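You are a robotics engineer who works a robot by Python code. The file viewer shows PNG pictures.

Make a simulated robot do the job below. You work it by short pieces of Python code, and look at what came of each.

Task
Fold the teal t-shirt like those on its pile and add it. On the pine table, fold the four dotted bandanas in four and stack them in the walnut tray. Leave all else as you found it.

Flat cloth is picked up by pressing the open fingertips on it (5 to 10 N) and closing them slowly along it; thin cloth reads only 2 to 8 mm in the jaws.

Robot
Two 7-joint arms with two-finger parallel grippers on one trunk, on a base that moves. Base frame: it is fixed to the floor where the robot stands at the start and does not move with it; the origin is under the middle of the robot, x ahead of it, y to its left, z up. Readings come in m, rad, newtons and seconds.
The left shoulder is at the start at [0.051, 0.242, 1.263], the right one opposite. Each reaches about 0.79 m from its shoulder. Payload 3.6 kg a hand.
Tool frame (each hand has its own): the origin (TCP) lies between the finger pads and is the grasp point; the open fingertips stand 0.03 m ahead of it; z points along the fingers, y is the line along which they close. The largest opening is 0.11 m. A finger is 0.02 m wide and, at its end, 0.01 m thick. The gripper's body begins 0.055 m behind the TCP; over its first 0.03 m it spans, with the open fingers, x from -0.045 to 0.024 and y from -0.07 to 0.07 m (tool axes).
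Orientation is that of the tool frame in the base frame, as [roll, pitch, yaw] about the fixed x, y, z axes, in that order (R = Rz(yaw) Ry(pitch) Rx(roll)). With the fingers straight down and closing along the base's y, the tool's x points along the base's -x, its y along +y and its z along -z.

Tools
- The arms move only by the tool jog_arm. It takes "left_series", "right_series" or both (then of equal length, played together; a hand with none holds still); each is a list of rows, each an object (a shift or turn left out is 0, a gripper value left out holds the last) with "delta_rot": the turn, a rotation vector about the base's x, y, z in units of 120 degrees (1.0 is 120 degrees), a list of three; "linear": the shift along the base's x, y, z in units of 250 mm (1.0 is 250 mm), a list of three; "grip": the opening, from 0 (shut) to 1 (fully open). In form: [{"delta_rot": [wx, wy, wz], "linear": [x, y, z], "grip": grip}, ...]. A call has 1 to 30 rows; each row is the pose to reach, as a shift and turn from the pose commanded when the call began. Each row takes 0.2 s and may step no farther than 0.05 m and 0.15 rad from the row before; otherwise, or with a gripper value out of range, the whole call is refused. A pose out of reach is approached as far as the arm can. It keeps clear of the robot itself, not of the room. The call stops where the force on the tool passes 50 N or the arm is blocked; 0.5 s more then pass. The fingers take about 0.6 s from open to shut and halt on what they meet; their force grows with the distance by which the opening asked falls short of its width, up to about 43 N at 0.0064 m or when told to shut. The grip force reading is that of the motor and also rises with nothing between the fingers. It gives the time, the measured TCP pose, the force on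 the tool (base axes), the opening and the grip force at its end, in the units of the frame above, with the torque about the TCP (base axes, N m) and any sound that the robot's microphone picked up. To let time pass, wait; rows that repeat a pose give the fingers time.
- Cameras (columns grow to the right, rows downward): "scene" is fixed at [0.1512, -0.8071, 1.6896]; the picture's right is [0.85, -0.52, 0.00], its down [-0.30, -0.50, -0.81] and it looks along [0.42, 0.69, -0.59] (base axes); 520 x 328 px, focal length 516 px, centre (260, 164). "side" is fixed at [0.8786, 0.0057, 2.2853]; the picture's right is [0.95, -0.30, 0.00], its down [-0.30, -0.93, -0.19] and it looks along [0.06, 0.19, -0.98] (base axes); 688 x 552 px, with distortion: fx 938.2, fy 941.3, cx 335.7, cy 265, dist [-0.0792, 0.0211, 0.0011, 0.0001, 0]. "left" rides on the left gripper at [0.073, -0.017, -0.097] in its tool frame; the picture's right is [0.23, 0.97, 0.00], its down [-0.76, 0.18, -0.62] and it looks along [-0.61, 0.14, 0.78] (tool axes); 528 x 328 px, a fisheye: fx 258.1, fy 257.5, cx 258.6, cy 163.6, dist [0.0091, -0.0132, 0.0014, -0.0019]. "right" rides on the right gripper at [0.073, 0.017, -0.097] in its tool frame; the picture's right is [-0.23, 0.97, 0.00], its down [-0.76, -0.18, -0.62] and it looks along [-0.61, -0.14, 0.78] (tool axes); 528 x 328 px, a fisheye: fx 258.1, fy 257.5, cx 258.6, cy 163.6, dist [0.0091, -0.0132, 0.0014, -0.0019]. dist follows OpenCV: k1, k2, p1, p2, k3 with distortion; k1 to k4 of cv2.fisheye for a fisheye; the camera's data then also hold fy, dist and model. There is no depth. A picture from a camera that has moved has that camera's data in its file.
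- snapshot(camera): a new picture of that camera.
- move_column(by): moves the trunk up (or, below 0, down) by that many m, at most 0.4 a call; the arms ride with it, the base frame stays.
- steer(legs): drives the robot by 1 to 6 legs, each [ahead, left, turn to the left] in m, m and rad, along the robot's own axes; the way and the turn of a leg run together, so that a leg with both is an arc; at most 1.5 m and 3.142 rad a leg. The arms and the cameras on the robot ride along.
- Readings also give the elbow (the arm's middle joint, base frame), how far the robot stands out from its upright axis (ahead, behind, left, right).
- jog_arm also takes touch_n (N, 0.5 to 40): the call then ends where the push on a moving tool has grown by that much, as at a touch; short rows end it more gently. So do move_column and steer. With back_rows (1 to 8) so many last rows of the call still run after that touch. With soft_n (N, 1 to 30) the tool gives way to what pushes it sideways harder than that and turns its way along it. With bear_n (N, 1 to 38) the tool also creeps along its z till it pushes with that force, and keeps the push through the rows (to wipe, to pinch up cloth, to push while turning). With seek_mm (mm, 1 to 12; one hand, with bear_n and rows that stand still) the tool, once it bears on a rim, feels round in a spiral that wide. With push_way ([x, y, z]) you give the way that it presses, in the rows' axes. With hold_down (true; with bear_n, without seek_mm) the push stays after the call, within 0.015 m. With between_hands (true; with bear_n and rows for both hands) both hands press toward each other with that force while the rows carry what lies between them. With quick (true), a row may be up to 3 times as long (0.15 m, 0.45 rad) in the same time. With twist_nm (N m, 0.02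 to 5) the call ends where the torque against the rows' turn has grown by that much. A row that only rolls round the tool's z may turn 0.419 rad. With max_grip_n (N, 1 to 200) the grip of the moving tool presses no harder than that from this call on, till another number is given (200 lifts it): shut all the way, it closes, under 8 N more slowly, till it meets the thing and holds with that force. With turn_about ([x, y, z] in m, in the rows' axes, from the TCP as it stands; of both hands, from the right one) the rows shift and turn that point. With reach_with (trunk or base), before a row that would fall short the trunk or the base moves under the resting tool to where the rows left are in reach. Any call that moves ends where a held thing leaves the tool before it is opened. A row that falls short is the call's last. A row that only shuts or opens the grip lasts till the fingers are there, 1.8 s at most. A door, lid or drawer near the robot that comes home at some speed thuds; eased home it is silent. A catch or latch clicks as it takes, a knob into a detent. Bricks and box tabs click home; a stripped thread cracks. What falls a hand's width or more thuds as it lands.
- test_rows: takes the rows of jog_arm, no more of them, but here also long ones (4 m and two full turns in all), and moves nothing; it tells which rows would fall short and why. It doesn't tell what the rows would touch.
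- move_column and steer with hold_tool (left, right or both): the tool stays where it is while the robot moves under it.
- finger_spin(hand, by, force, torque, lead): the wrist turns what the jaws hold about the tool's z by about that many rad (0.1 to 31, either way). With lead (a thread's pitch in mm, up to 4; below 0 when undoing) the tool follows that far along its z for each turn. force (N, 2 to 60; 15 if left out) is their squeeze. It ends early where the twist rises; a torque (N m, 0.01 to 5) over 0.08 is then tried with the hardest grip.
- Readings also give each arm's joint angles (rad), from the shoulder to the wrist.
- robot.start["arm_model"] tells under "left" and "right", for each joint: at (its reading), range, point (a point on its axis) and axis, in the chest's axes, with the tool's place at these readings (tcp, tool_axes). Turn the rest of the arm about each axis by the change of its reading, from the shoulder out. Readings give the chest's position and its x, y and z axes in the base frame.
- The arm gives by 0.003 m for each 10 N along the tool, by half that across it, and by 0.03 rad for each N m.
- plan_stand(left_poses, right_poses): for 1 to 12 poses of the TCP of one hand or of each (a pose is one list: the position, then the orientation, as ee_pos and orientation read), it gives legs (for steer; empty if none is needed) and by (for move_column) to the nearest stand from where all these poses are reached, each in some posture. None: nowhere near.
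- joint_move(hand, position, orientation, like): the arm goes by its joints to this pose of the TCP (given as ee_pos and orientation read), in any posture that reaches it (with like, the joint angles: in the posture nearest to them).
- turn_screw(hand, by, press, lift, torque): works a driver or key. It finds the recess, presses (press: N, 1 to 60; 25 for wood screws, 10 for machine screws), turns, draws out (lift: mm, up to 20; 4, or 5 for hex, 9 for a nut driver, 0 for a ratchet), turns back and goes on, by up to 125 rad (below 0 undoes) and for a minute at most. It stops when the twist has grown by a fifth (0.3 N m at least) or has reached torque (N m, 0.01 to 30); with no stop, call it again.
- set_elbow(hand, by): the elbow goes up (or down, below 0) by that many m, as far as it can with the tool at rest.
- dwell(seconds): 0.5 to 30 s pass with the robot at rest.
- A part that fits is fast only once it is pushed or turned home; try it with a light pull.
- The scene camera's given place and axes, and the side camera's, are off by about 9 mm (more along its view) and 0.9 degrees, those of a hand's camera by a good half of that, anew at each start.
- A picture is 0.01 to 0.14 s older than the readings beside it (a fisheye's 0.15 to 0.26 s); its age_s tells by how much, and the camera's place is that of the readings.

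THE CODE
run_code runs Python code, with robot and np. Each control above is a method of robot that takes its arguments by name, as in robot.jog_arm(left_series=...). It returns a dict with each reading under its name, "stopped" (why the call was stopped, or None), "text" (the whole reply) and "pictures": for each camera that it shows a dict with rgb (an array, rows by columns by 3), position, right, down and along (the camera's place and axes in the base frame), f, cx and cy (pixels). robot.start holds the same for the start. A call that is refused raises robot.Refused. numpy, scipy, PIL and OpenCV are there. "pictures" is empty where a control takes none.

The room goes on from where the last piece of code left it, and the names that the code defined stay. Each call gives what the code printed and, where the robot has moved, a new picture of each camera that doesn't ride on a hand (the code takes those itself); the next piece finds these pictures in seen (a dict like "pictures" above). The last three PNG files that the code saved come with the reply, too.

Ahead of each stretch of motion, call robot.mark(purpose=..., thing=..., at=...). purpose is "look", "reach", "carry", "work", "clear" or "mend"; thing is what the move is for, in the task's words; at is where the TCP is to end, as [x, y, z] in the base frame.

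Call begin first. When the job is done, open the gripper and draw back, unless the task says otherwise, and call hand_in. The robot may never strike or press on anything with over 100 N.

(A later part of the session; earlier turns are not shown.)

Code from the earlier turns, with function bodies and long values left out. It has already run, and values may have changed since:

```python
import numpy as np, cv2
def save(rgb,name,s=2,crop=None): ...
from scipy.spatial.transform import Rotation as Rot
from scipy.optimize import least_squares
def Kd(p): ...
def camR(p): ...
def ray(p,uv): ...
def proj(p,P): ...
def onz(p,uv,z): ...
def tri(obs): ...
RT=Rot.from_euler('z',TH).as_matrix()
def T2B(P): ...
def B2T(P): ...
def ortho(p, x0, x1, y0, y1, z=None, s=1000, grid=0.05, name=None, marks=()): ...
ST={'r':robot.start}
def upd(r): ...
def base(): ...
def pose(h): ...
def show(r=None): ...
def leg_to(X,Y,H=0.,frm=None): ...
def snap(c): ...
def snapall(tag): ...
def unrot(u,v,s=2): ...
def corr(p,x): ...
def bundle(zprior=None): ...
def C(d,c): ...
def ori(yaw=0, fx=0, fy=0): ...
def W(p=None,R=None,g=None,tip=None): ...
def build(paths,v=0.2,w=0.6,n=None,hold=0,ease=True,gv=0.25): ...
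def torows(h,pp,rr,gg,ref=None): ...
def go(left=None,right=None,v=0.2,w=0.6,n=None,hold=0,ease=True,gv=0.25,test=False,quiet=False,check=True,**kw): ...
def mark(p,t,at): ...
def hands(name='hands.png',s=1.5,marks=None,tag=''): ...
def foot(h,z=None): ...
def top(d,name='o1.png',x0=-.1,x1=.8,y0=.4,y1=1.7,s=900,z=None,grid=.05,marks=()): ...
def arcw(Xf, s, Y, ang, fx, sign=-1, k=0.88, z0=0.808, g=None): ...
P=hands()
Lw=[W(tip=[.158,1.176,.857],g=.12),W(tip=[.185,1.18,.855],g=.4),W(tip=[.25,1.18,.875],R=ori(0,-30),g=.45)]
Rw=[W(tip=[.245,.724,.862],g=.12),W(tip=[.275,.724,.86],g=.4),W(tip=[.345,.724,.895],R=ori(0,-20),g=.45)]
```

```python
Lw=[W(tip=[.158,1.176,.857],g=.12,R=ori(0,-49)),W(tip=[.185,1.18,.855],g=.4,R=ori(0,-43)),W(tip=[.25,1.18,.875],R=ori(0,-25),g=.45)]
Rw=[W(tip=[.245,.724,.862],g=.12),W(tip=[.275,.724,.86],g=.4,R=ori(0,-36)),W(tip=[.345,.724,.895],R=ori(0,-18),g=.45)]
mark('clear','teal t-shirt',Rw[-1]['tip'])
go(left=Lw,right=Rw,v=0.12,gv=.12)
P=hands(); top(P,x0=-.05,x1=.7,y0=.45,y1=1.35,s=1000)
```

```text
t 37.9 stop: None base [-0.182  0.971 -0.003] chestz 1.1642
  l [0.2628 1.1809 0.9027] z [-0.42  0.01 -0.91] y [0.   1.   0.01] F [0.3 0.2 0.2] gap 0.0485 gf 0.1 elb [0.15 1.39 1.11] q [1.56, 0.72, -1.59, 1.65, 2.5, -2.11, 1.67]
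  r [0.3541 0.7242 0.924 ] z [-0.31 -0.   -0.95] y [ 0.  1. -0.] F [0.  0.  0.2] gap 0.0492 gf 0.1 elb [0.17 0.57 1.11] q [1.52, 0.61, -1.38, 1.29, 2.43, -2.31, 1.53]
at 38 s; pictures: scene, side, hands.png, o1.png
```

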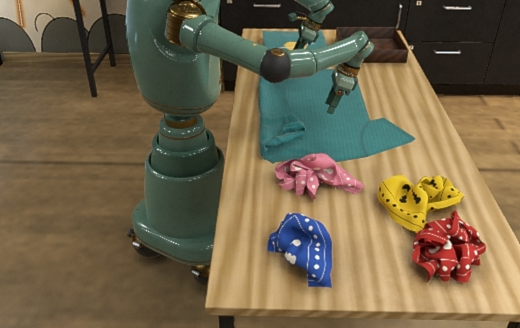

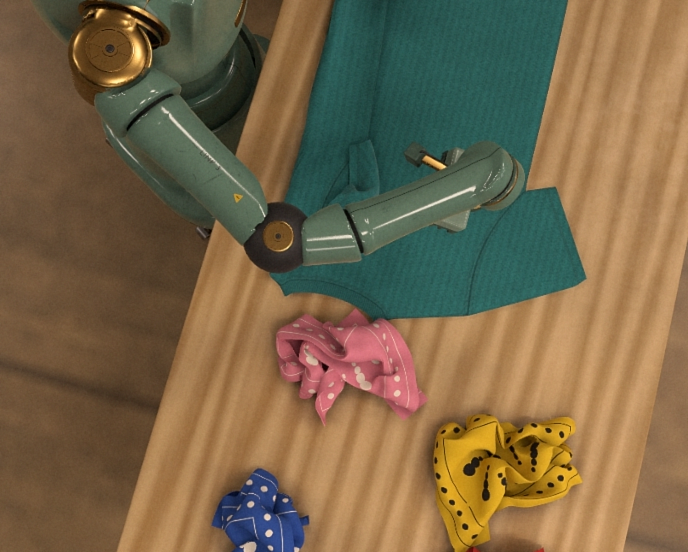

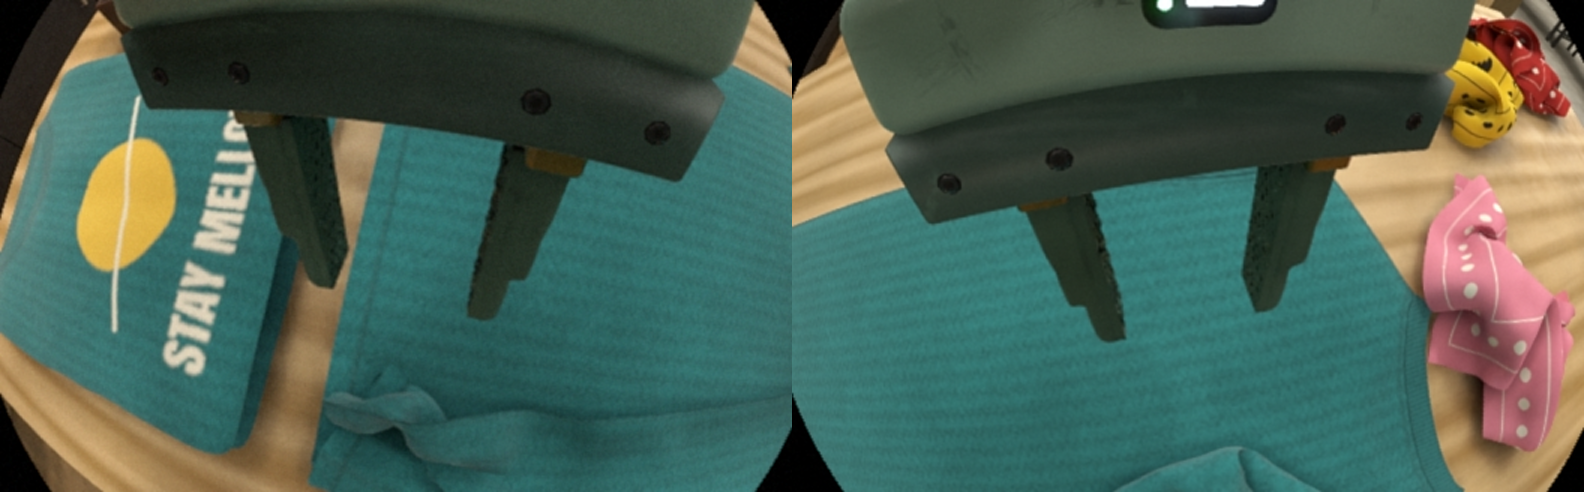

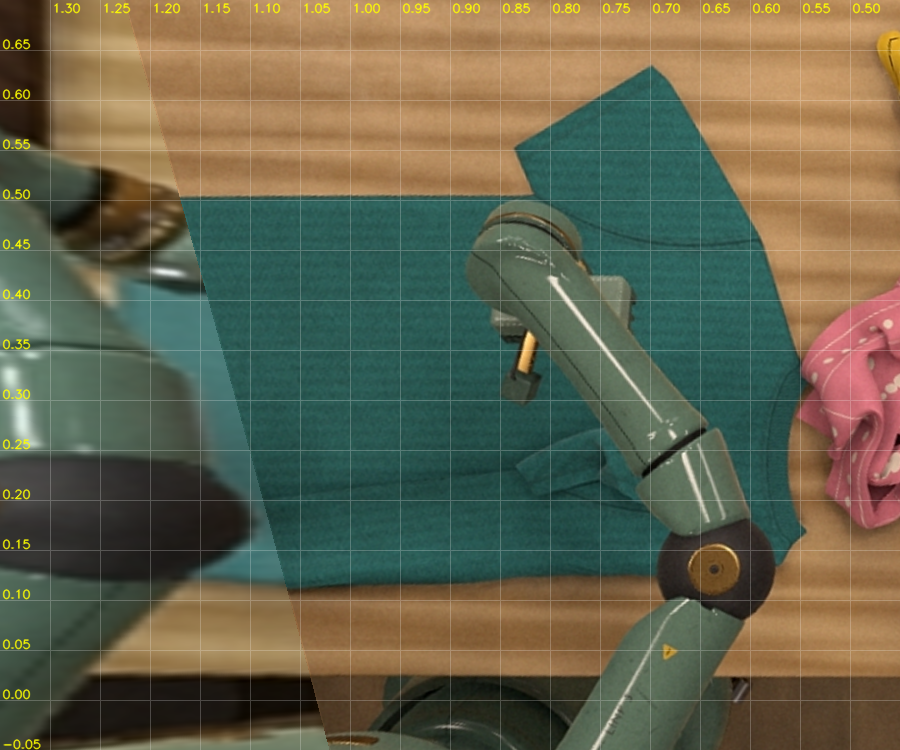

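```python
save(P['scene']['rgb'],'c.png',7,(245,55,345,170))
save(P['left']['rgb'][::-1,::-1],'d.png',5,(180,220,400,328))
save(P['side']['rgb'],'e.png',6,(290,120,420,230))
```

```text
at 38 s; pictures: c.png, d.png, e.png
```

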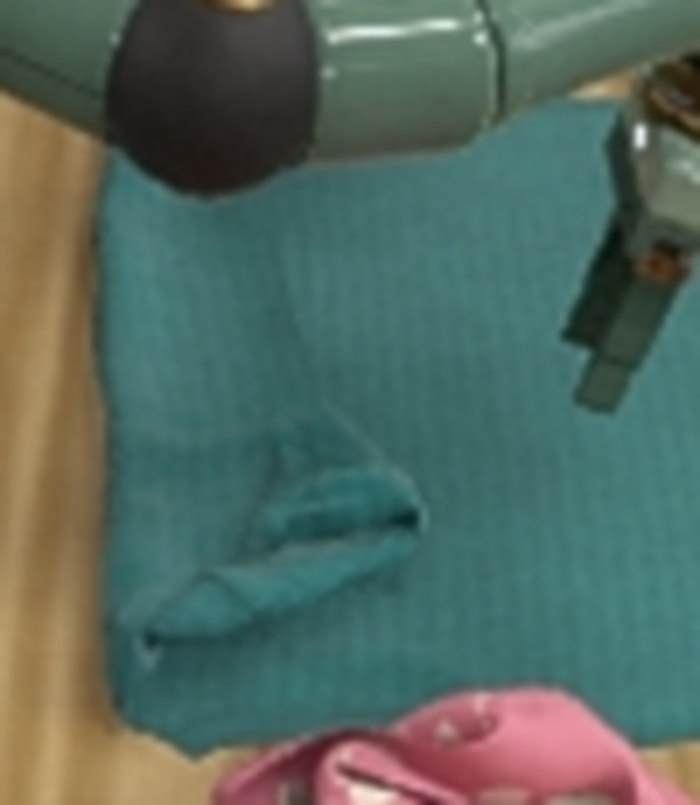

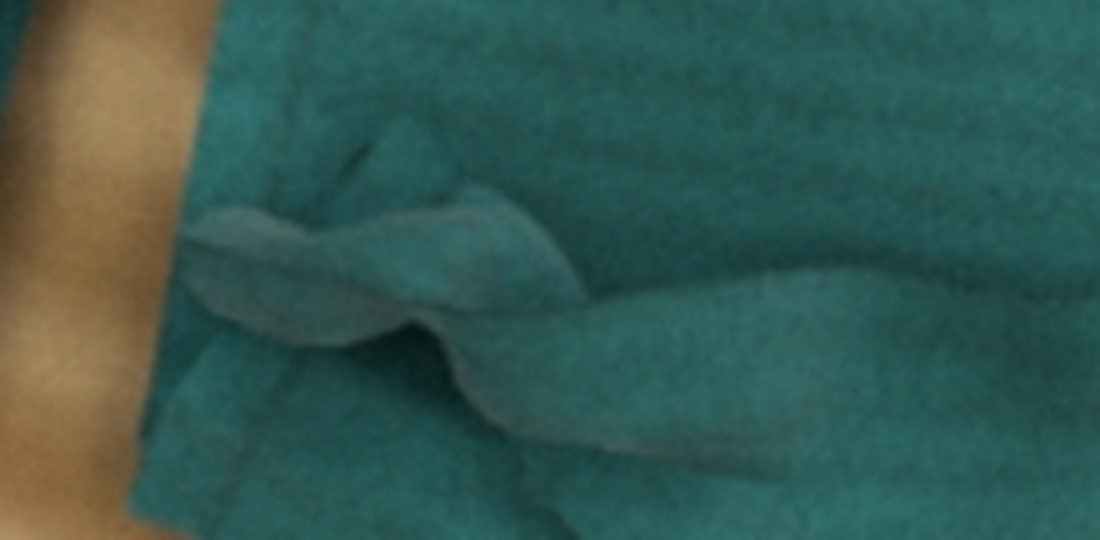

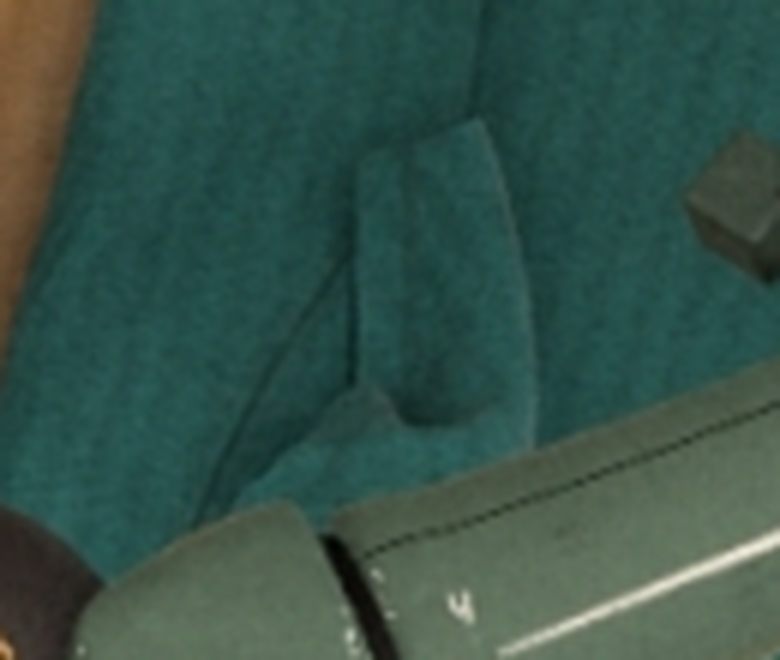

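```python
def tr(d,**o):
    X,e=tri([(C(d,c),np.array(uv,float)) for c,uv in o.items()]); print(B2T(X).round(3),e); return B2T(X)
def zc(u,v,s,x0,y0): return (x0+(u+.5)/s-.5,y0+(v+.5)/s-.5)
tr(P,side=zc(365,385,6,290,120),scene=zc(268,505,7,245,55))
tr(P,side=zc(532,450,6,290,120),scene=zc(420,520,7,245,55),right=unrot(1238-792,449,1.5))
tr(P,side=zc(360,158,6,290,120),scene=zc(277,428,7,245,55))
tr(P,side=zc(480,120,6,290,120),scene=zc(325,405,7,245,55))
for uv in ((180,240),(415,315),(480,190),(135,510),(850,270),(1090,300)):
    u,v=zc(*uv,5,180,220)
    print(uv,[B2T(onz(C(P,'left'),(527-u,327-v),z))[0].round(3).tolist() for z in(.81,.84)])
```

```text
[0.214 0.752 0.805] [array([-5.6, -2.2]), array([3. , 0.4])]
[0.273 0.721 0.827] [array([-2.9, 10.6]), array([-0.1, -2.4]), array([15.9, -2.7])]
[0.208 0.81  0.816] [array([0.8, 0.3]), array([-0.4, -0.1])]
[0.235 0.829 0.818] [array([-0.7, -0.3]), array([0.4, 0.1])]
(180, 240) [[0.182, 1.22, 0.81], [0.189, 1.212, 0.84]]
(415, 315) [[0.179, 1.179, 0.81], [0.187, 1.177, 0.84]]
(480, 190) [[0.202, 1.174, 0.81], [0.206, 1.172, 0.84]]
(135, 510) [[0.131, 1.219, 0.81], [0.145, 1.211, 0.84]]
(850, 270) [[0.2, 1.112, 0.81], [0.204, 1.119, 0.84]]
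(1090, 300) [[0.199, 1.069, 0.81], [0.204, 1.082, 0.84]]
at 38 s; pictures: none, as the robot has not moved
```

```python
Lw=[W(tip=[.175,1.185,.872],R=ori(0,0),g=.2),W(tip=[.148,1.183,.835],R=ori(0,8)),W(tip=[.153,1.183,.815],R=ori(0,10)),W(tip=[.2,1.197,.8135],R=ori(0,5)),W(tip=[.255,1.213,.812],R=ori(0,0)),W(tip=[.29,1.21,.87],R=ori(0,0))]
Rw=[W(tip=[.215,.745,.872],R=ori(0,8),g=.15),W(tip=[.178,.745,.835],R=ori(0,20)),W(tip=[.188,.745,.816],R=ori(0,25)),W(tip=[.275,.738,.826],R=ori(0,20)),W(tip=[.375,.728,.815],R=ori(0,10)),W(tip=[.43,.72,.87],R=ori(0,10))]
mark('mend','teal t-shirt',Rw[-2]['tip'])
go(left=Lw[:3],right=Rw[:3],v=0.18,quiet=True)
go(left=Lw[3:],right=Rw[3:],v=0.12)
P=hands(); top(P,x0=-.05,x1=.7,y0=.45,y1=1.35,s=1000)
```

```text
Traceback (most recent call last):
  File "code28", line 5, in <module>
    go(left=Lw[:3],right=Rw[:3],v=0.18,quiet=True)
    ~~^^^^^^^^^^^^^^^^^^^^^^^^^^^^^^^^^^^^^^^^^^^^
  File "code11", line 56, in go
    if 'short' in tx and 'no row' not in tx.lower(): raise RuntimeError('%d rows: '%N+tx)
                                                     ^^^^^^^^^^^^^^^^^^^^^^^^^^^^^^^^^^^^
RuntimeError: 8 rows: right hand would fall short: row 7 (row 7: joint 4 at its end (1 is at the shoulder); short by 0.017 m and 0.07 rad; another posture of the arm reaches the last pose; with reach_with the robot looks for a place from which the rows are in reach)
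at 38 s; pictures: scene, side
```

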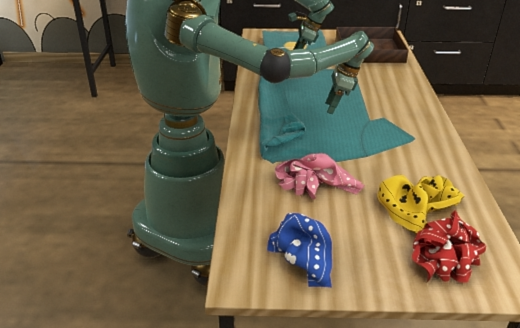

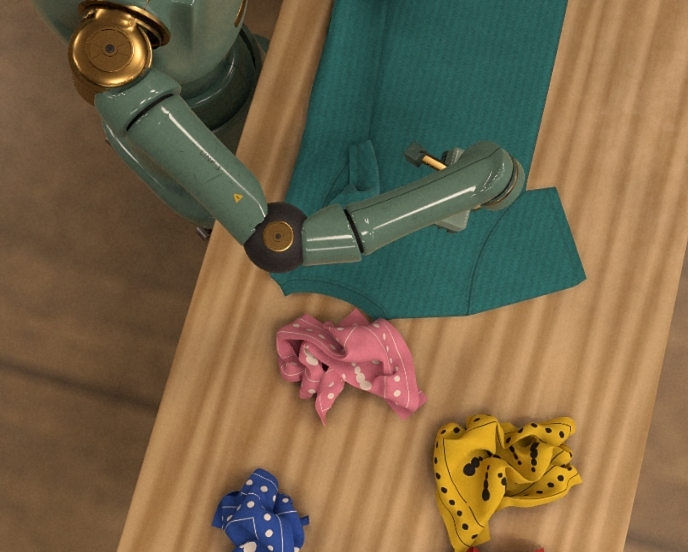

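```python
Lw=[W(tip=[.175,1.185,.872],R=ori(0,-5),g=.2),W(tip=[.148,1.183,.835],R=ori(0,0)),W(tip=[.153,1.183,.815],R=ori(0,3)),W(tip=[.2,1.197,.8135],R=ori(0,3)),W(tip=[.255,1.213,.812],R=ori(0,0)),W(tip=[.29,1.21,.87],R=ori(0,0))]
Rw=[W(tip=[.215,.745,.872],R=ori(0,2),g=.15),W(tip=[.18,.745,.835],R=ori(0,9)),W(tip=[.188,.745,.816],R=ori(0,13)),W(tip=[.275,.738,.826],R=ori(0,18)),W(tip=[.375,.728,.815],R=ori(0,10)),W(tip=[.43,.72,.87],R=ori(0,10))]
mark('mend','teal t-shirt',Rw[-2]['tip'])
go(left=Lw[:3],right=Rw[:3],v=0.18,quiet=True)
go(left=Lw[3:],right=Rw[3:],v=0.12)
P=hands(); top(P,x0=-.05,x1=.7,y0=.45,y1=1.35,s=1000)
```

```text
t 42.8 stop: None base [-0.182  0.971 -0.003] chestz 1.1644
  l [0.2901 1.2095 0.9001] z [ 0. -0. -1.] y [ 0.  1. -0.] F [-0.1 -0.1  0.2] gap 0.0221 gf 0.1 elb [0.11 1.44 1.11] q [1.47, 0.9, -1.45, 1.91, 1.96, -1.86, 1.6]
  r [0.4255 0.7197 0.8999] z [ 0.17 -0.   -0.98] y [-0.  1. -0.] F [-0.2  0.2  0.5] gap 0.0172 gf 0.1 elb [0.15 0.56 1.07] q [1.37, 0.65, -1.21, 1.4, 1.72, -1.82, 1.25]
at 43 s; pictures: scene, side, hands.png, o1.png
```

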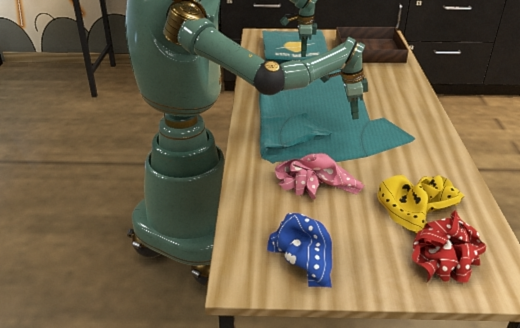

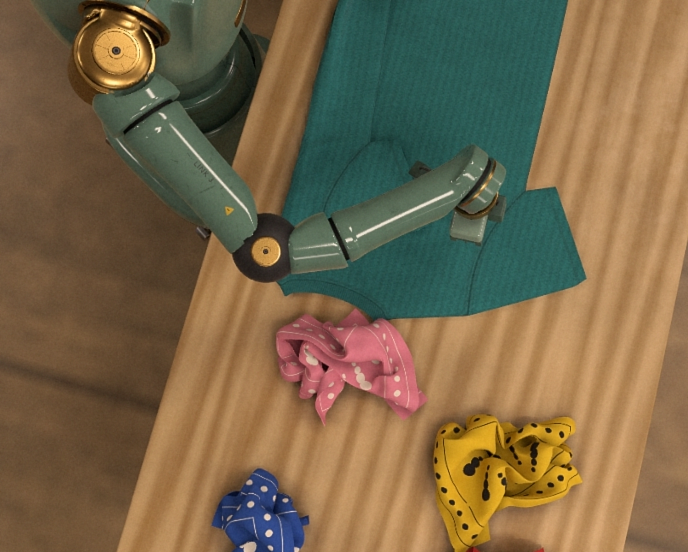

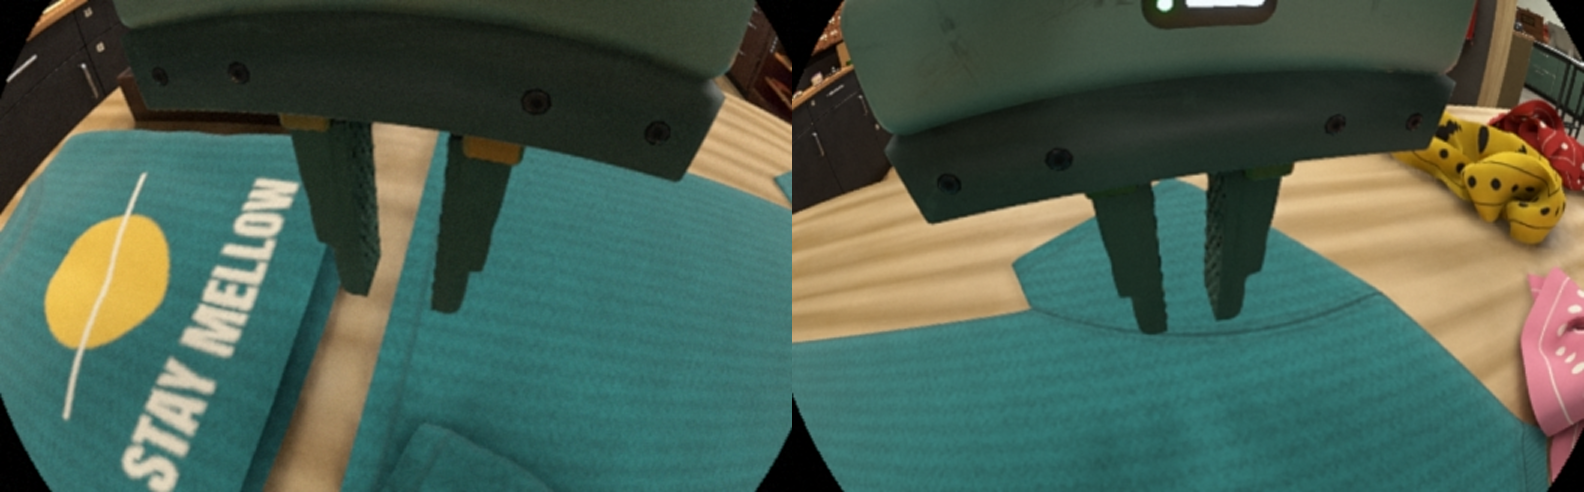

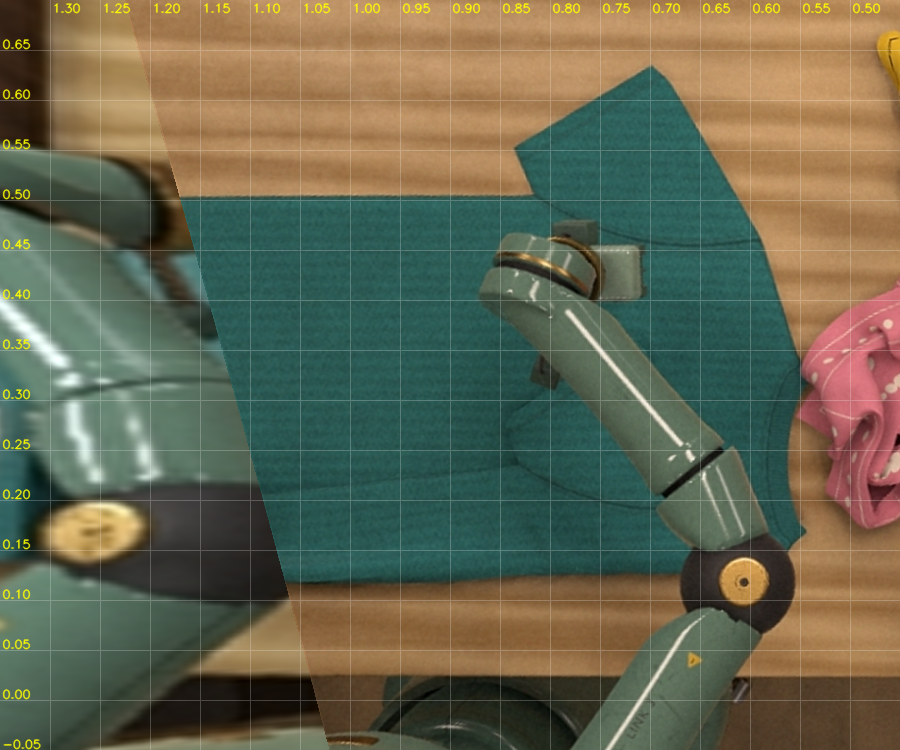

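```python
def onY(p,uv,Y):
    v=ray(p,uv)@RT; o=B2T(p['position']); t=(Y-o[1])/v[:,1]; return o+v*t[:,None]
print(onY(C(P,'scene'),[(221,60),(220.5,80),(219,95),(213,105),(203,112),(197,120),(205,128),(214,137),(216,146),(223,153),(223,170)],0.971).round(3))
AM=robot.start['arm_model']
def fk(h,q,full=False):
    m=AM[h]; R=np.eye(3); t=np.zeros(3); pts=[]; axs=[]
    for i in range(7):
        a=np.array(m['axis'][i]); a/=np.linalg.norm(a); c=np.array(m['point'][i])
        pts.append(R@c+t); axs.append(R@a)
        Ri=Rot.from_rotvec(a*(q[i]-m['at'][i])).as_matrix(); t=R@(c-Ri@c)+t; R=R@Ri
    p=R@np.array(m['tcp'])+t; Rt=R@np.array(m['tool_axes']).T
    return (p,Rt,np.array(pts),np.array(axs)) if full else (p,Rt)
def chest(b=None,z=None):
    r=ST['r']
    if b is None and z is None: return B2T(r['chest position']),RT.T@np.array(r['chest axes']).T
    b=base() if b is None else b; z=r['chest position'][2] if z is None else z; d=1.264-z
    Rz=Rot.from_euler('z',b[2]).as_matrix()
    return np.array([b[0],b[1],z])+Rz@[0.0325+0.255*d,0,0], Rz@Rot.from_euler('y',np.radians(5+46*d)).as_matrix()
def ik(h,p,R,b=None,z=None,q0=None):
    c,Rc=chest(b,z); pc=Rc.T@(np.array(p)-c); Rt=Rc.T@R; lo,hi=np.array(AM[h]['range']).T
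    q0=np.clip(np.array(ST['r'][h+'_joint angles'] if q0 is None else q0),lo+.011,hi-.011)
    def f(q):
        a,B=fk(h,q); return np.r_[(a-pc)*10,Rot.from_matrix(B@Rt.T).as_rotvec()*2,(q-q0)*.01]
    s=least_squares(f,q0,bounds=(lo+.01,hi-.01),max_nfev=100); e=f(s.x)
    return s.x,np.linalg.norm(e[:3])/10,np.linalg.norm(e[3:6])/2
for h in('left','right'):
    p,R=fk(h,ST['r'][h+'_joint angles']); c,Rc=chest(); print((Rc@p+c-pose(h)[0]).round(4),Rot.from_matrix(Rc@R@pose(h)[1].T).magnitude())
for b in ([-.125,.95,0],[-.125,.95,np.radians(8)],[-.11,.95,np.radians(8)]):
  for z in(1.165,1.12):
    a=ik('left',[.485,1.21,.833],ori(-90),b,z); c=ik('right',[.575,.755,.833],ori(120),b,z)
    print(np.round(b,3),z,'L',a[0].round(2),round(a[1],3),'R',c[0].round(2),round(c[1],3),round(c[2],3))
```

```text
[[-0.015  0.971  0.947]
 [-0.02   0.971  0.87 ]
 [-0.027  0.971  0.809]
 [-0.051  0.971  0.767]
 [-0.091  0.971  0.737]
 [-0.116  0.971  0.702]
 [-0.087  0.971  0.667]
 [-0.054  0.971  0.626]
 [-0.048  0.971  0.585]
 [-0.021  0.971  0.552]
 [-0.024  0.971  0.469]]
[-0.0001 -0.0001  0.0012] 0.003587364049924915
[-0.0005  0.0004  0.0011] 0.0012642797846952507
[-0.125  0.95   0.   ] 1.165 L [ 1.36  0.51 -1.31  1.03  1.8  -1.76 -0.54] 0.0 R [ 1.46  0.01 -1.06  0.2   1.48 -1.55 -1.47] 0.02 0.092
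[-0.125  0.95   0.   ] 1.12 L [ 1.42  0.58 -1.24  1.19  1.87 -1.92 -0.39] 0.0 R [ 1.58  0.01 -1.13  0.2   1.62 -1.7  -1.41] 0.009 0.044
[-0.125  0.95   0.14 ] 1.165 L [ 1.43  0.21 -1.36  0.69  1.79 -1.71 -0.71] 0.0 R [ 1.46  0.17 -1.15  0.2   1.64 -1.64 -1.45] 0.002 0.011
[-0.125  0.95   0.14 ] 1.12 L [ 1.49  0.3  -1.29  0.92  1.84 -1.89 -0.53] 0.0 R [ 1.47  0.36 -1.1   0.65  1.73 -1.89 -1.13] 0.0 0.0
[-0.11  0.95  0.14] 1.165 L [ 1.4   0.29 -1.35  0.86  1.78 -1.75 -0.61] 0.0 R [ 1.39  0.33 -1.15  0.56  1.68 -1.74 -1.23] 0.0 0.0
[-0.11  0.95  0.14] 1.12 L [ 1.46  0.36 -1.28  1.04  1.85 -1.92 -0.45] 0.0 R [ 1.42  0.44 -1.08  0.83  1.75 -1.94 -1.01] 0.0 0.0
at 43 s; pictures: none, as the robot has not moved
```

```python
b=[-.117,.945,np.radians(10)]
print(ik('left',[.478,1.208,.833],ori(-90),b,1.165)[0].round(2),ik('right',[.582,.732,.833],ori(120),b,1.165))
mark('reach','teal t-shirt',[.52,.79,.9])
r=upd(robot.steer(legs=[leg_to(*b)])); show()
n_=np.array([.864,.503,0]); e_=np.array([.607,.743,0])
cR=e_-n_*.0255; print(cR)
go(left=W(tip=[.478,1.208,.835],R=ori(-90),g=.32),right=W(tip=[cR[0],cR[1],.835],R=ori(120),g=.32),w=.7,test=True)
```

```text
[ 1.42  0.21 -1.36  0.77  1.78 -1.73 -0.67] (array([ 1.4092766 ,  0.35092958, -1.14780037,  0.45608011,  1.68662696,
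       -1.71166645, -1.32779927]), np.float64(6.78072079139133e-05), np.float64(0.00028065457001487024))
t 44.6 stop: None base [-0.115  0.942  0.167] chestz 1.1644
  l [0.3057 1.2612 0.8995] z [ 0.  0. -1.] y [-0.17  0.99 -0.  ] F [-0.3 -0.2  0.2] gap 0.0221 gf 0.0 elb [0.09 1.45 1.11] q [1.46, 0.9, -1.45, 1.91, 1.96, -1.86, 1.6]
  r [0.5233 0.802  0.8996] z [ 0.17  0.03 -0.98] y [-0.17  0.99 -0.  ] F [-0.5 -0.2  0.3] gap 0.0172 gf 0.0 elb [0.28 0.6  1.07] q [1.37, 0.65, -1.21, 1.4, 1.72, -1.82, 1.25]
[0.584968  0.7301735 0.       ]
15 rows: every row is in reach
at 45 s; pictures: scene, side
```

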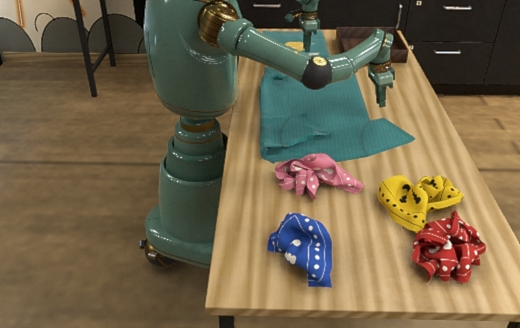

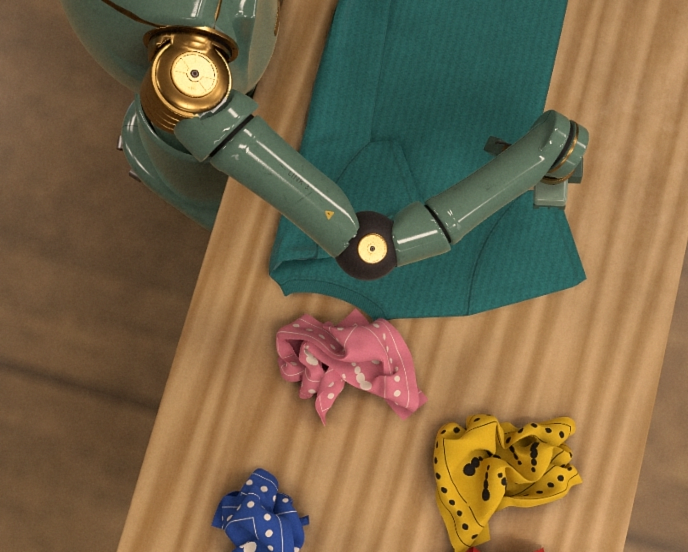

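```python
mark('reach','teal t-shirt',[cR[0],cR[1],.86])
go(left=[W(tip=[.44,1.215,.865],R=ori(-60),g=.3),W(tip=[.478,1.208,.828],R=ori(-90),g=.32)],right=[W(tip=[.57,.75,.86],R=ori(85),g=.3),W(tip=[cR[0],cR[1],.828],R=ori(120),g=.32)],w=.7)
P=hands(marks={h:foot(h) for h in('left','right')})
```

```text
t 48.0 stop: None base [-0.115  0.942  0.167] chestz 1.1644
  l [0.4771 1.2084 0.8575] z [ 0. -0. -1.] y [1. 0. 0.] F [-0.1 -0.2  0.3] gap 0.034 gf 0.0 elb [0.2  1.3  1.06] q [1.38, 0.26, -1.2, 0.9, 1.74, -1.89, -0.56]
  r [0.5842 0.7305 0.8584] z [ 0.  0. -1.] y [-0.86 -0.5  -0.  ] F [-0.2  0.1  0.3] gap 0.0343 gf 0.0 elb [0.3  0.67 1.08] q [1.4, 0.4, -1.03, 0.6, 1.66, -1.84, -1.22]
at 48 s; pictures: scene, side, hands.png
```

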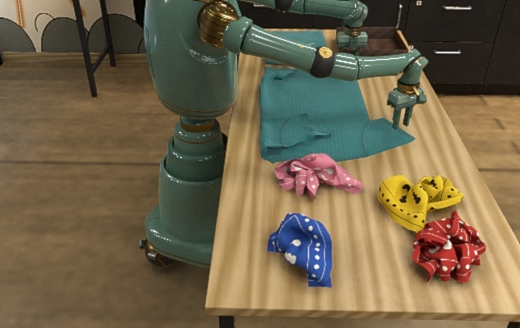

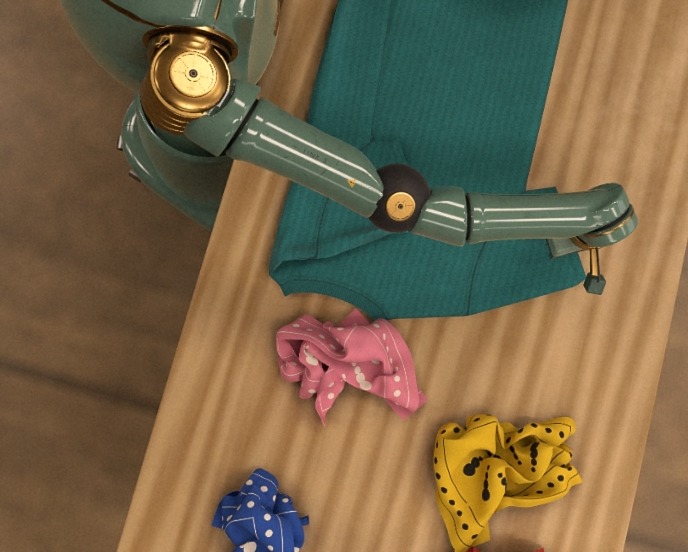

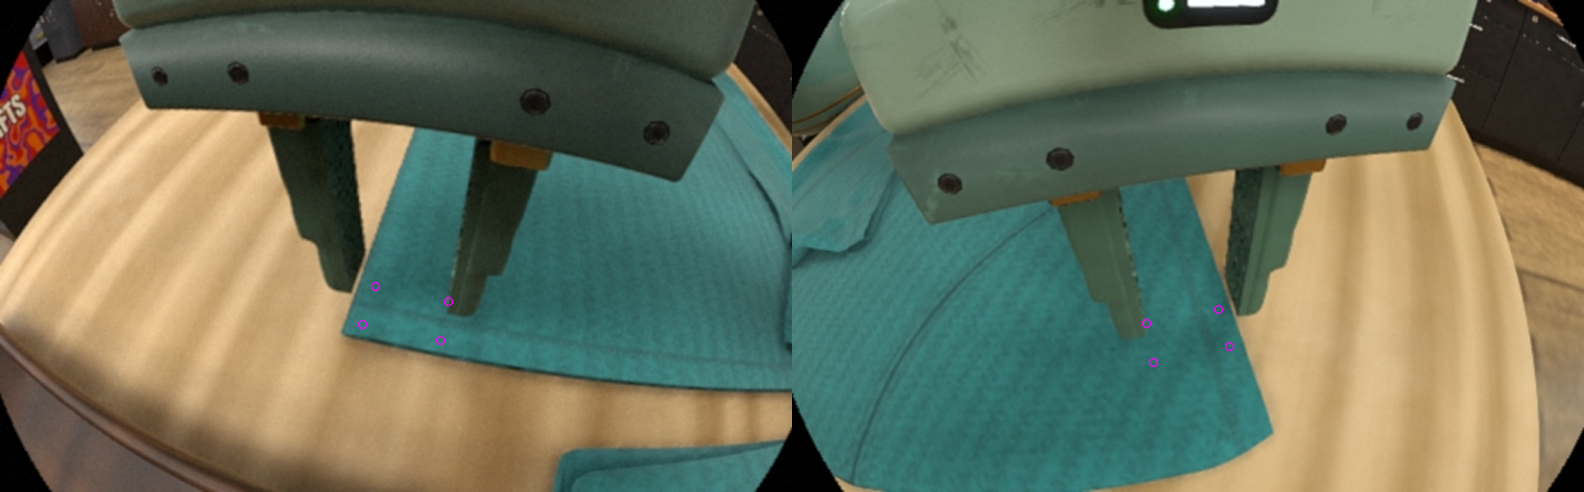

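```python
def press(hs,xy=None,z=0.839,F=7,n=5):
    a={}
    for h in hs:
        p=pose(h)[0]; q=np.array([p[0],p[1],z if np.isscalar(z) else z[h]])
        if xy and h in xy: q[:2]=xy[h][:2]
        a[h]=W(q)
    go(**a,v=.12,ease=False,quiet=True)
    go(**{h:W() for h in hs},n=n,bear_n=F,check=False)
def pinch(shift,F=7,n=6):
    go(**{h:W(pose(h)[0]+np.array(s),g=0) for h,s in shift.items()},n=n,ease=False,hold=3,bear_n=F,check=False)
press(['left','right'],{'left':[.477,1.208],'right':cR-n_*.002})
pinch({'left':[-.014,0,0],'right':-n_*.014})
P=hands()
```

```text
t 49.9 stop: None base [-0.115  0.942  0.167] chestz 1.1647
  l [0.477  1.2078 0.8323] z [ 0. -0. -1.] y [1. 0. 0.] F [0.5 0.5 7.6] gap 0.034 gf 0.0 elb [0.2  1.29 1.05] q [1.35, 0.23, -1.2, 0.83, 1.69, -1.82, -0.62]
  r [0.5833 0.729  0.835 ] z [ 0.01  0.   -1.  ] y [-0.87 -0.5  -0.01] F [-1.7 -0.9  6.9] gap 0.0343 gf 0.2 elb [0.3  0.68 1.07] q [1.38, 0.36, -1.04, 0.5, 1.61, -1.75, -1.3]
t 51.8 stop: None base [-0.115  0.942  0.167] chestz 1.1644
  l [0.4645 1.2073 0.8326] z [ 0.01  0.   -1.  ] y [1.   0.   0.01] F [1.7 0.6 7.3] gap 0.0053 gf 8.9 elb [0.19 1.31 1.05] q [1.33, 0.29, -1.21, 0.96, 1.7, -1.84, -0.55]
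  r [0.5724 0.7225 0.8349] z [ 0.    0.01 -1.  ] y [-0.86 -0.51 -0.01] F [1.5 0.5 7.1] gap 0.0053 gf 5.4 elb [0.29 0.65 1.06] q [1.33, 0.45, -1.03, 0.69, 1.64, -1.81, -1.21]
at 52 s; pictures: scene, side, hands.png
```

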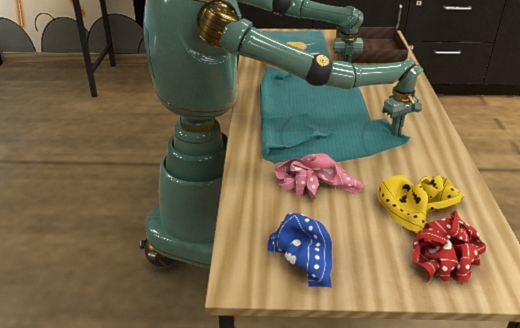

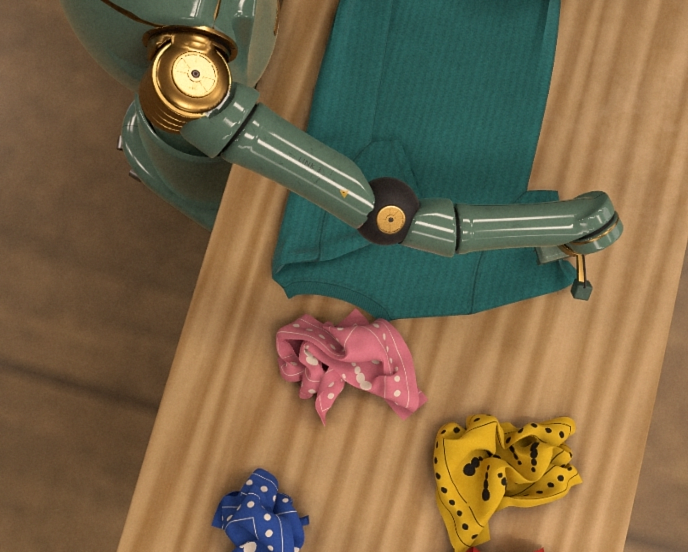

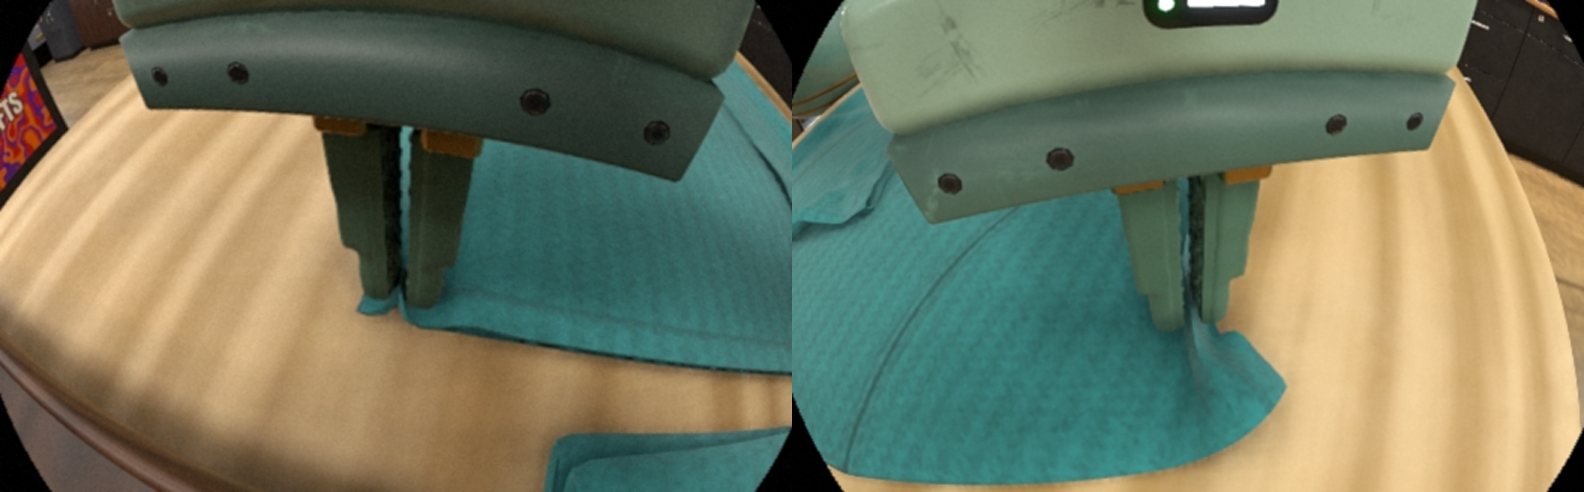

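```python
def ell(Xf,s,Y,a,k=.9,z0=.806,z1=.825):
    t=np.radians(a); return [Xf+s*np.cos(t),Y,z0+(z1-z0)*a/180+k*s*np.sin(t)]
angs=[12,45,90,130,160]
Lw=[W(tip=ell(.406,.056,1.207,a,k=.95,z1=.815),R=ori(-90,f)) for a,f in zip(angs,[0,4,15,27,35])]
Rw=[W(tip=ell(.408,.163,.7225,a,k=.85,z1=.815),R=ori(y,f)) for a,f,y in zip(angs,[0,5,12,13,11],[119,110,95,80,70])]
Rw[-1]['tip'][0]+=.01
print(np.round(Lw[-1]['tip'],3),np.round(Rw[-1]['tip'],3))
mark('work','teal t-shirt',Rw[-1]['tip'])
go(left=Lw,right=Rw,v=0.14)
P=hands(); top(P,x0=.05,x1=.65,y0=.45,y1=1.35,s=1000)
```

```text
[0.353 1.207 0.832] [0.265 0.722 0.861]
Traceback (most recent call last):
  File "code34", line 10, in <module>
    go(left=Lw,right=Rw,v=0.14)
    ~~^^^^^^^^^^^^^^^^^^^^^^^^^
  File "code11", line 56, in go
    if 'short' in tx and 'no row' not in tx.lower(): raise RuntimeError('%d rows: '%N+tx)
                                                     ^^^^^^^^^^^^^^^^^^^^^^^^^^^^^^^^^^^^
RuntimeError: 16 rows: right hand would fall short: row 14, 15, 16 (row 14: joint 4 at its end (1 is at the shoulder); short by 0.006 m and 0.017 rad; the last pose is in reach with the trunk moved by 0.05 m; with reach_with the robot looks for a place from which the rows are in reach)
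at 52 s; pictures: scene, side
```

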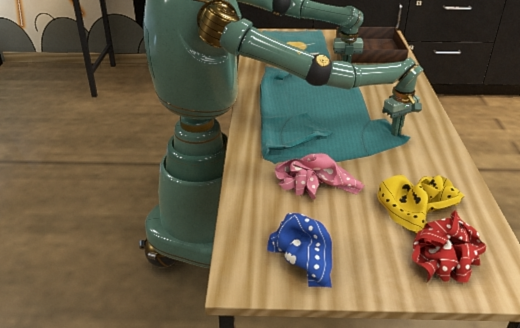

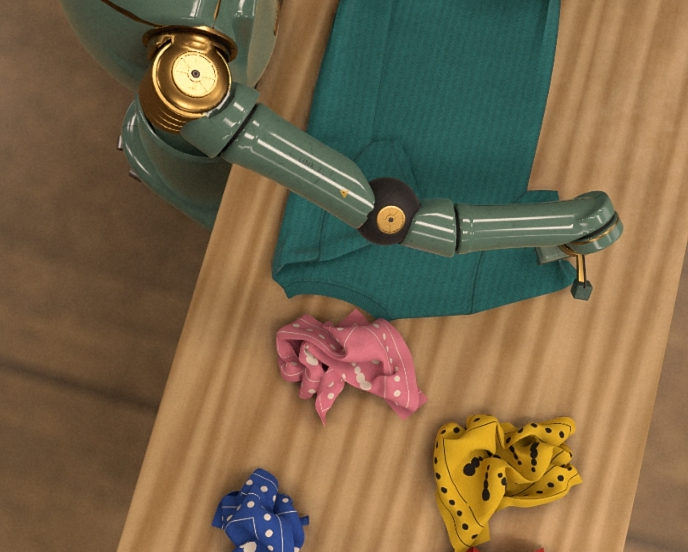

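```python
Rw=[W(tip=ell(.408,.163,.7225,a,k=.85,z1=.815),R=ori(y,f)) for a,f,y in zip(angs,[0,5,9,7,4],[119,110,95,80,70])]
Rw[-1]['tip'][0]+=.022; Rw[-2]['tip'][0]+=.012
Lw[-1]['tip'][0]+=.008
mark('work','teal t-shirt',Rw[-1]['tip'])
go(left=Lw,right=Rw,v=0.14)
P=hands(); top(P,x0=.05,x1=.65,y0=.45,y1=1.35,s=1000)
```

```text
t 55.8 stop: None base [-0.115  0.942  0.167] chestz 1.1644
  l [0.3426 1.2075 0.854 ] z [ 0.57 -0.   -0.82] y [ 0.82 -0.    0.57] F [-0.2 -0.2  0.5] gap 0.005 gf 6.2 elb [0.06 1.44 1.01] q [0.99, 0.84, -1.22, 2.11, 0.97, -1.54, -0.06]
  r [0.2735 0.7213 0.8884] z [ 0.06 -0.   -1.  ] y [-0.94  0.35 -0.06] F [-0.2  0.1  0.5] gap 0.005 gf 4.5 elb [0.16 0.45 1.1 ] q [1.14, 1.26, -1.25, 2.41, 1.78, -1.83, 0.66]
at 56 s; pictures: scene, side, hands.png, o1.png
```

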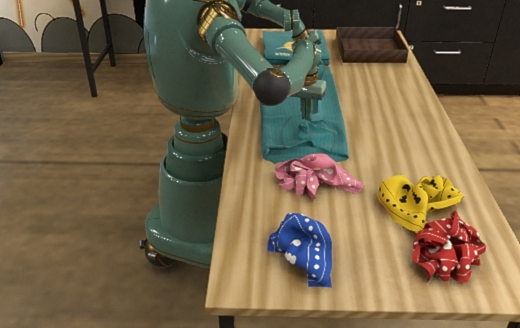

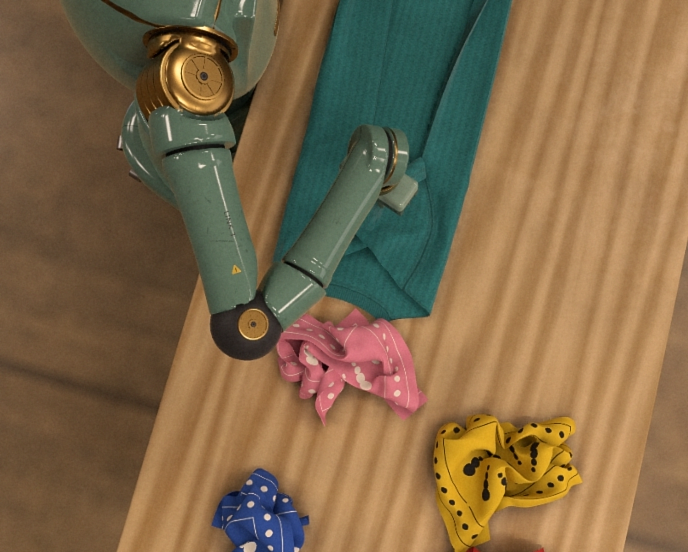

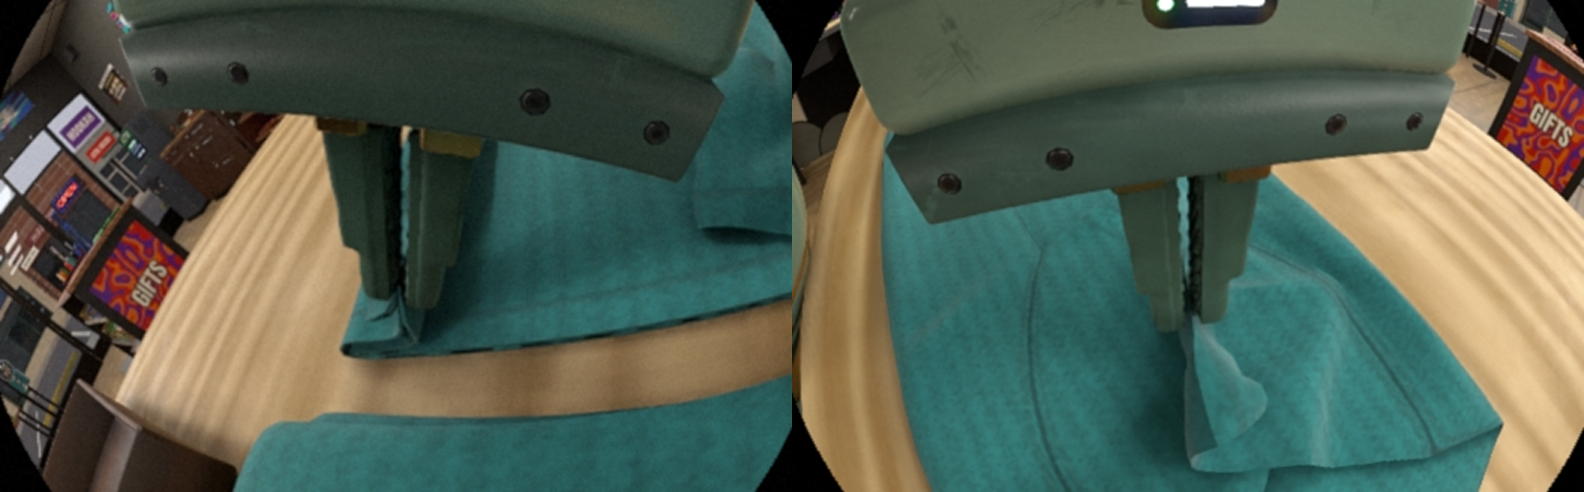

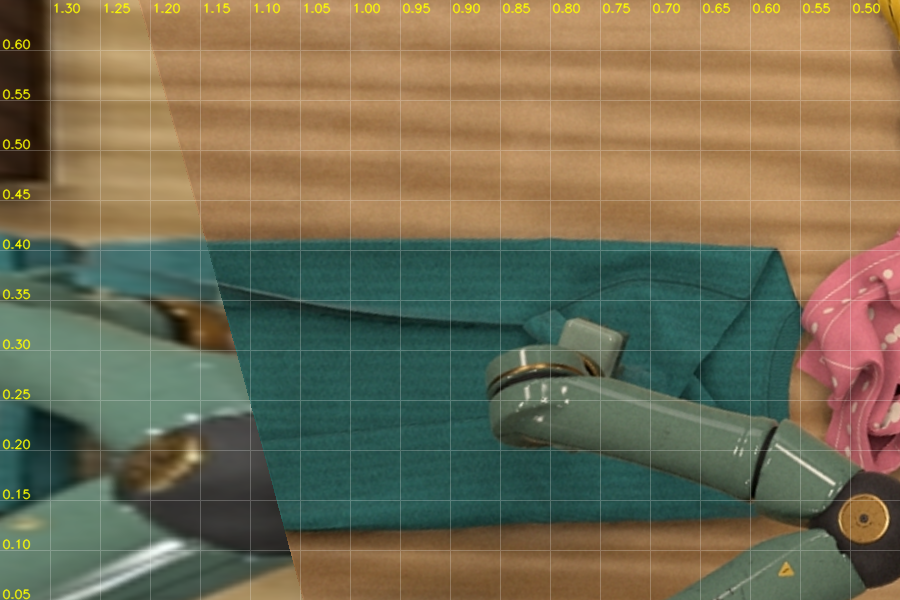

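```python
Lw=[W(tip=[.347,1.207,.821]),W(tip=[.345,1.207,.82],g=.16),W(tip=[.31,1.207,.816],R=ori(-90,22),g=.16),W(tip=[.265,1.207,.815],R=ori(-90,8),g=.16),W(tip=[.25,1.2,.88],R=ori(-90,0),g=.3)]
Rw=[W(tip=[.260,.7225,.84],R=ori(68,0)),W(tip=[.257,.7225,.837],g=.16),W(tip=[.215,.725,.828],R=ori(68,-8),g=.16),W(tip=[.165,.73,.822],R=ori(68,-18),g=.16),W(tip=[.165,.73,.89],R=ori(60,-20),g=.3)]
mark('work','teal t-shirt',[.26,.7225,.87])
go(left=Lw[:2],right=Rw[:2],v=0.08,gv=.08,quiet=True)
mark('clear','teal t-shirt',[.175,.73,.92])
go(left=Lw[2:],right=Rw[2:],v=0.12)
P=hands(); top(P,x0=.05,x1=.65,y0=.45,y1=1.35,s=1000)
```

```text
t 60.8 stop: None base [-0.115  0.942  0.167] chestz 1.1644
  l [0.2502 1.1999 0.9102] z [ 0. -0. -1.] y [ 1. -0.  0.] F [0.5 0.2 0.2] gap 0.0333 gf 0.1 elb [0.09 1.44 1.08] q [1.34, 0.85, -1.32, 2.17, 2.01, -2.05, 0.22]
  r [0.1756 0.7299 0.9175] z [-0.34  0.   -0.94] y [-0.81  0.5   0.3 ] F [-0.   0.2  0.3] gap 0.0337 gf 0.0 elb [0.16 0.45 1.11] q [1.24, 1.27, -1.32, 2.5, 2.29, -1.97, 0.98]
at 61 s; pictures: scene, side, hands.png, o1.png
```

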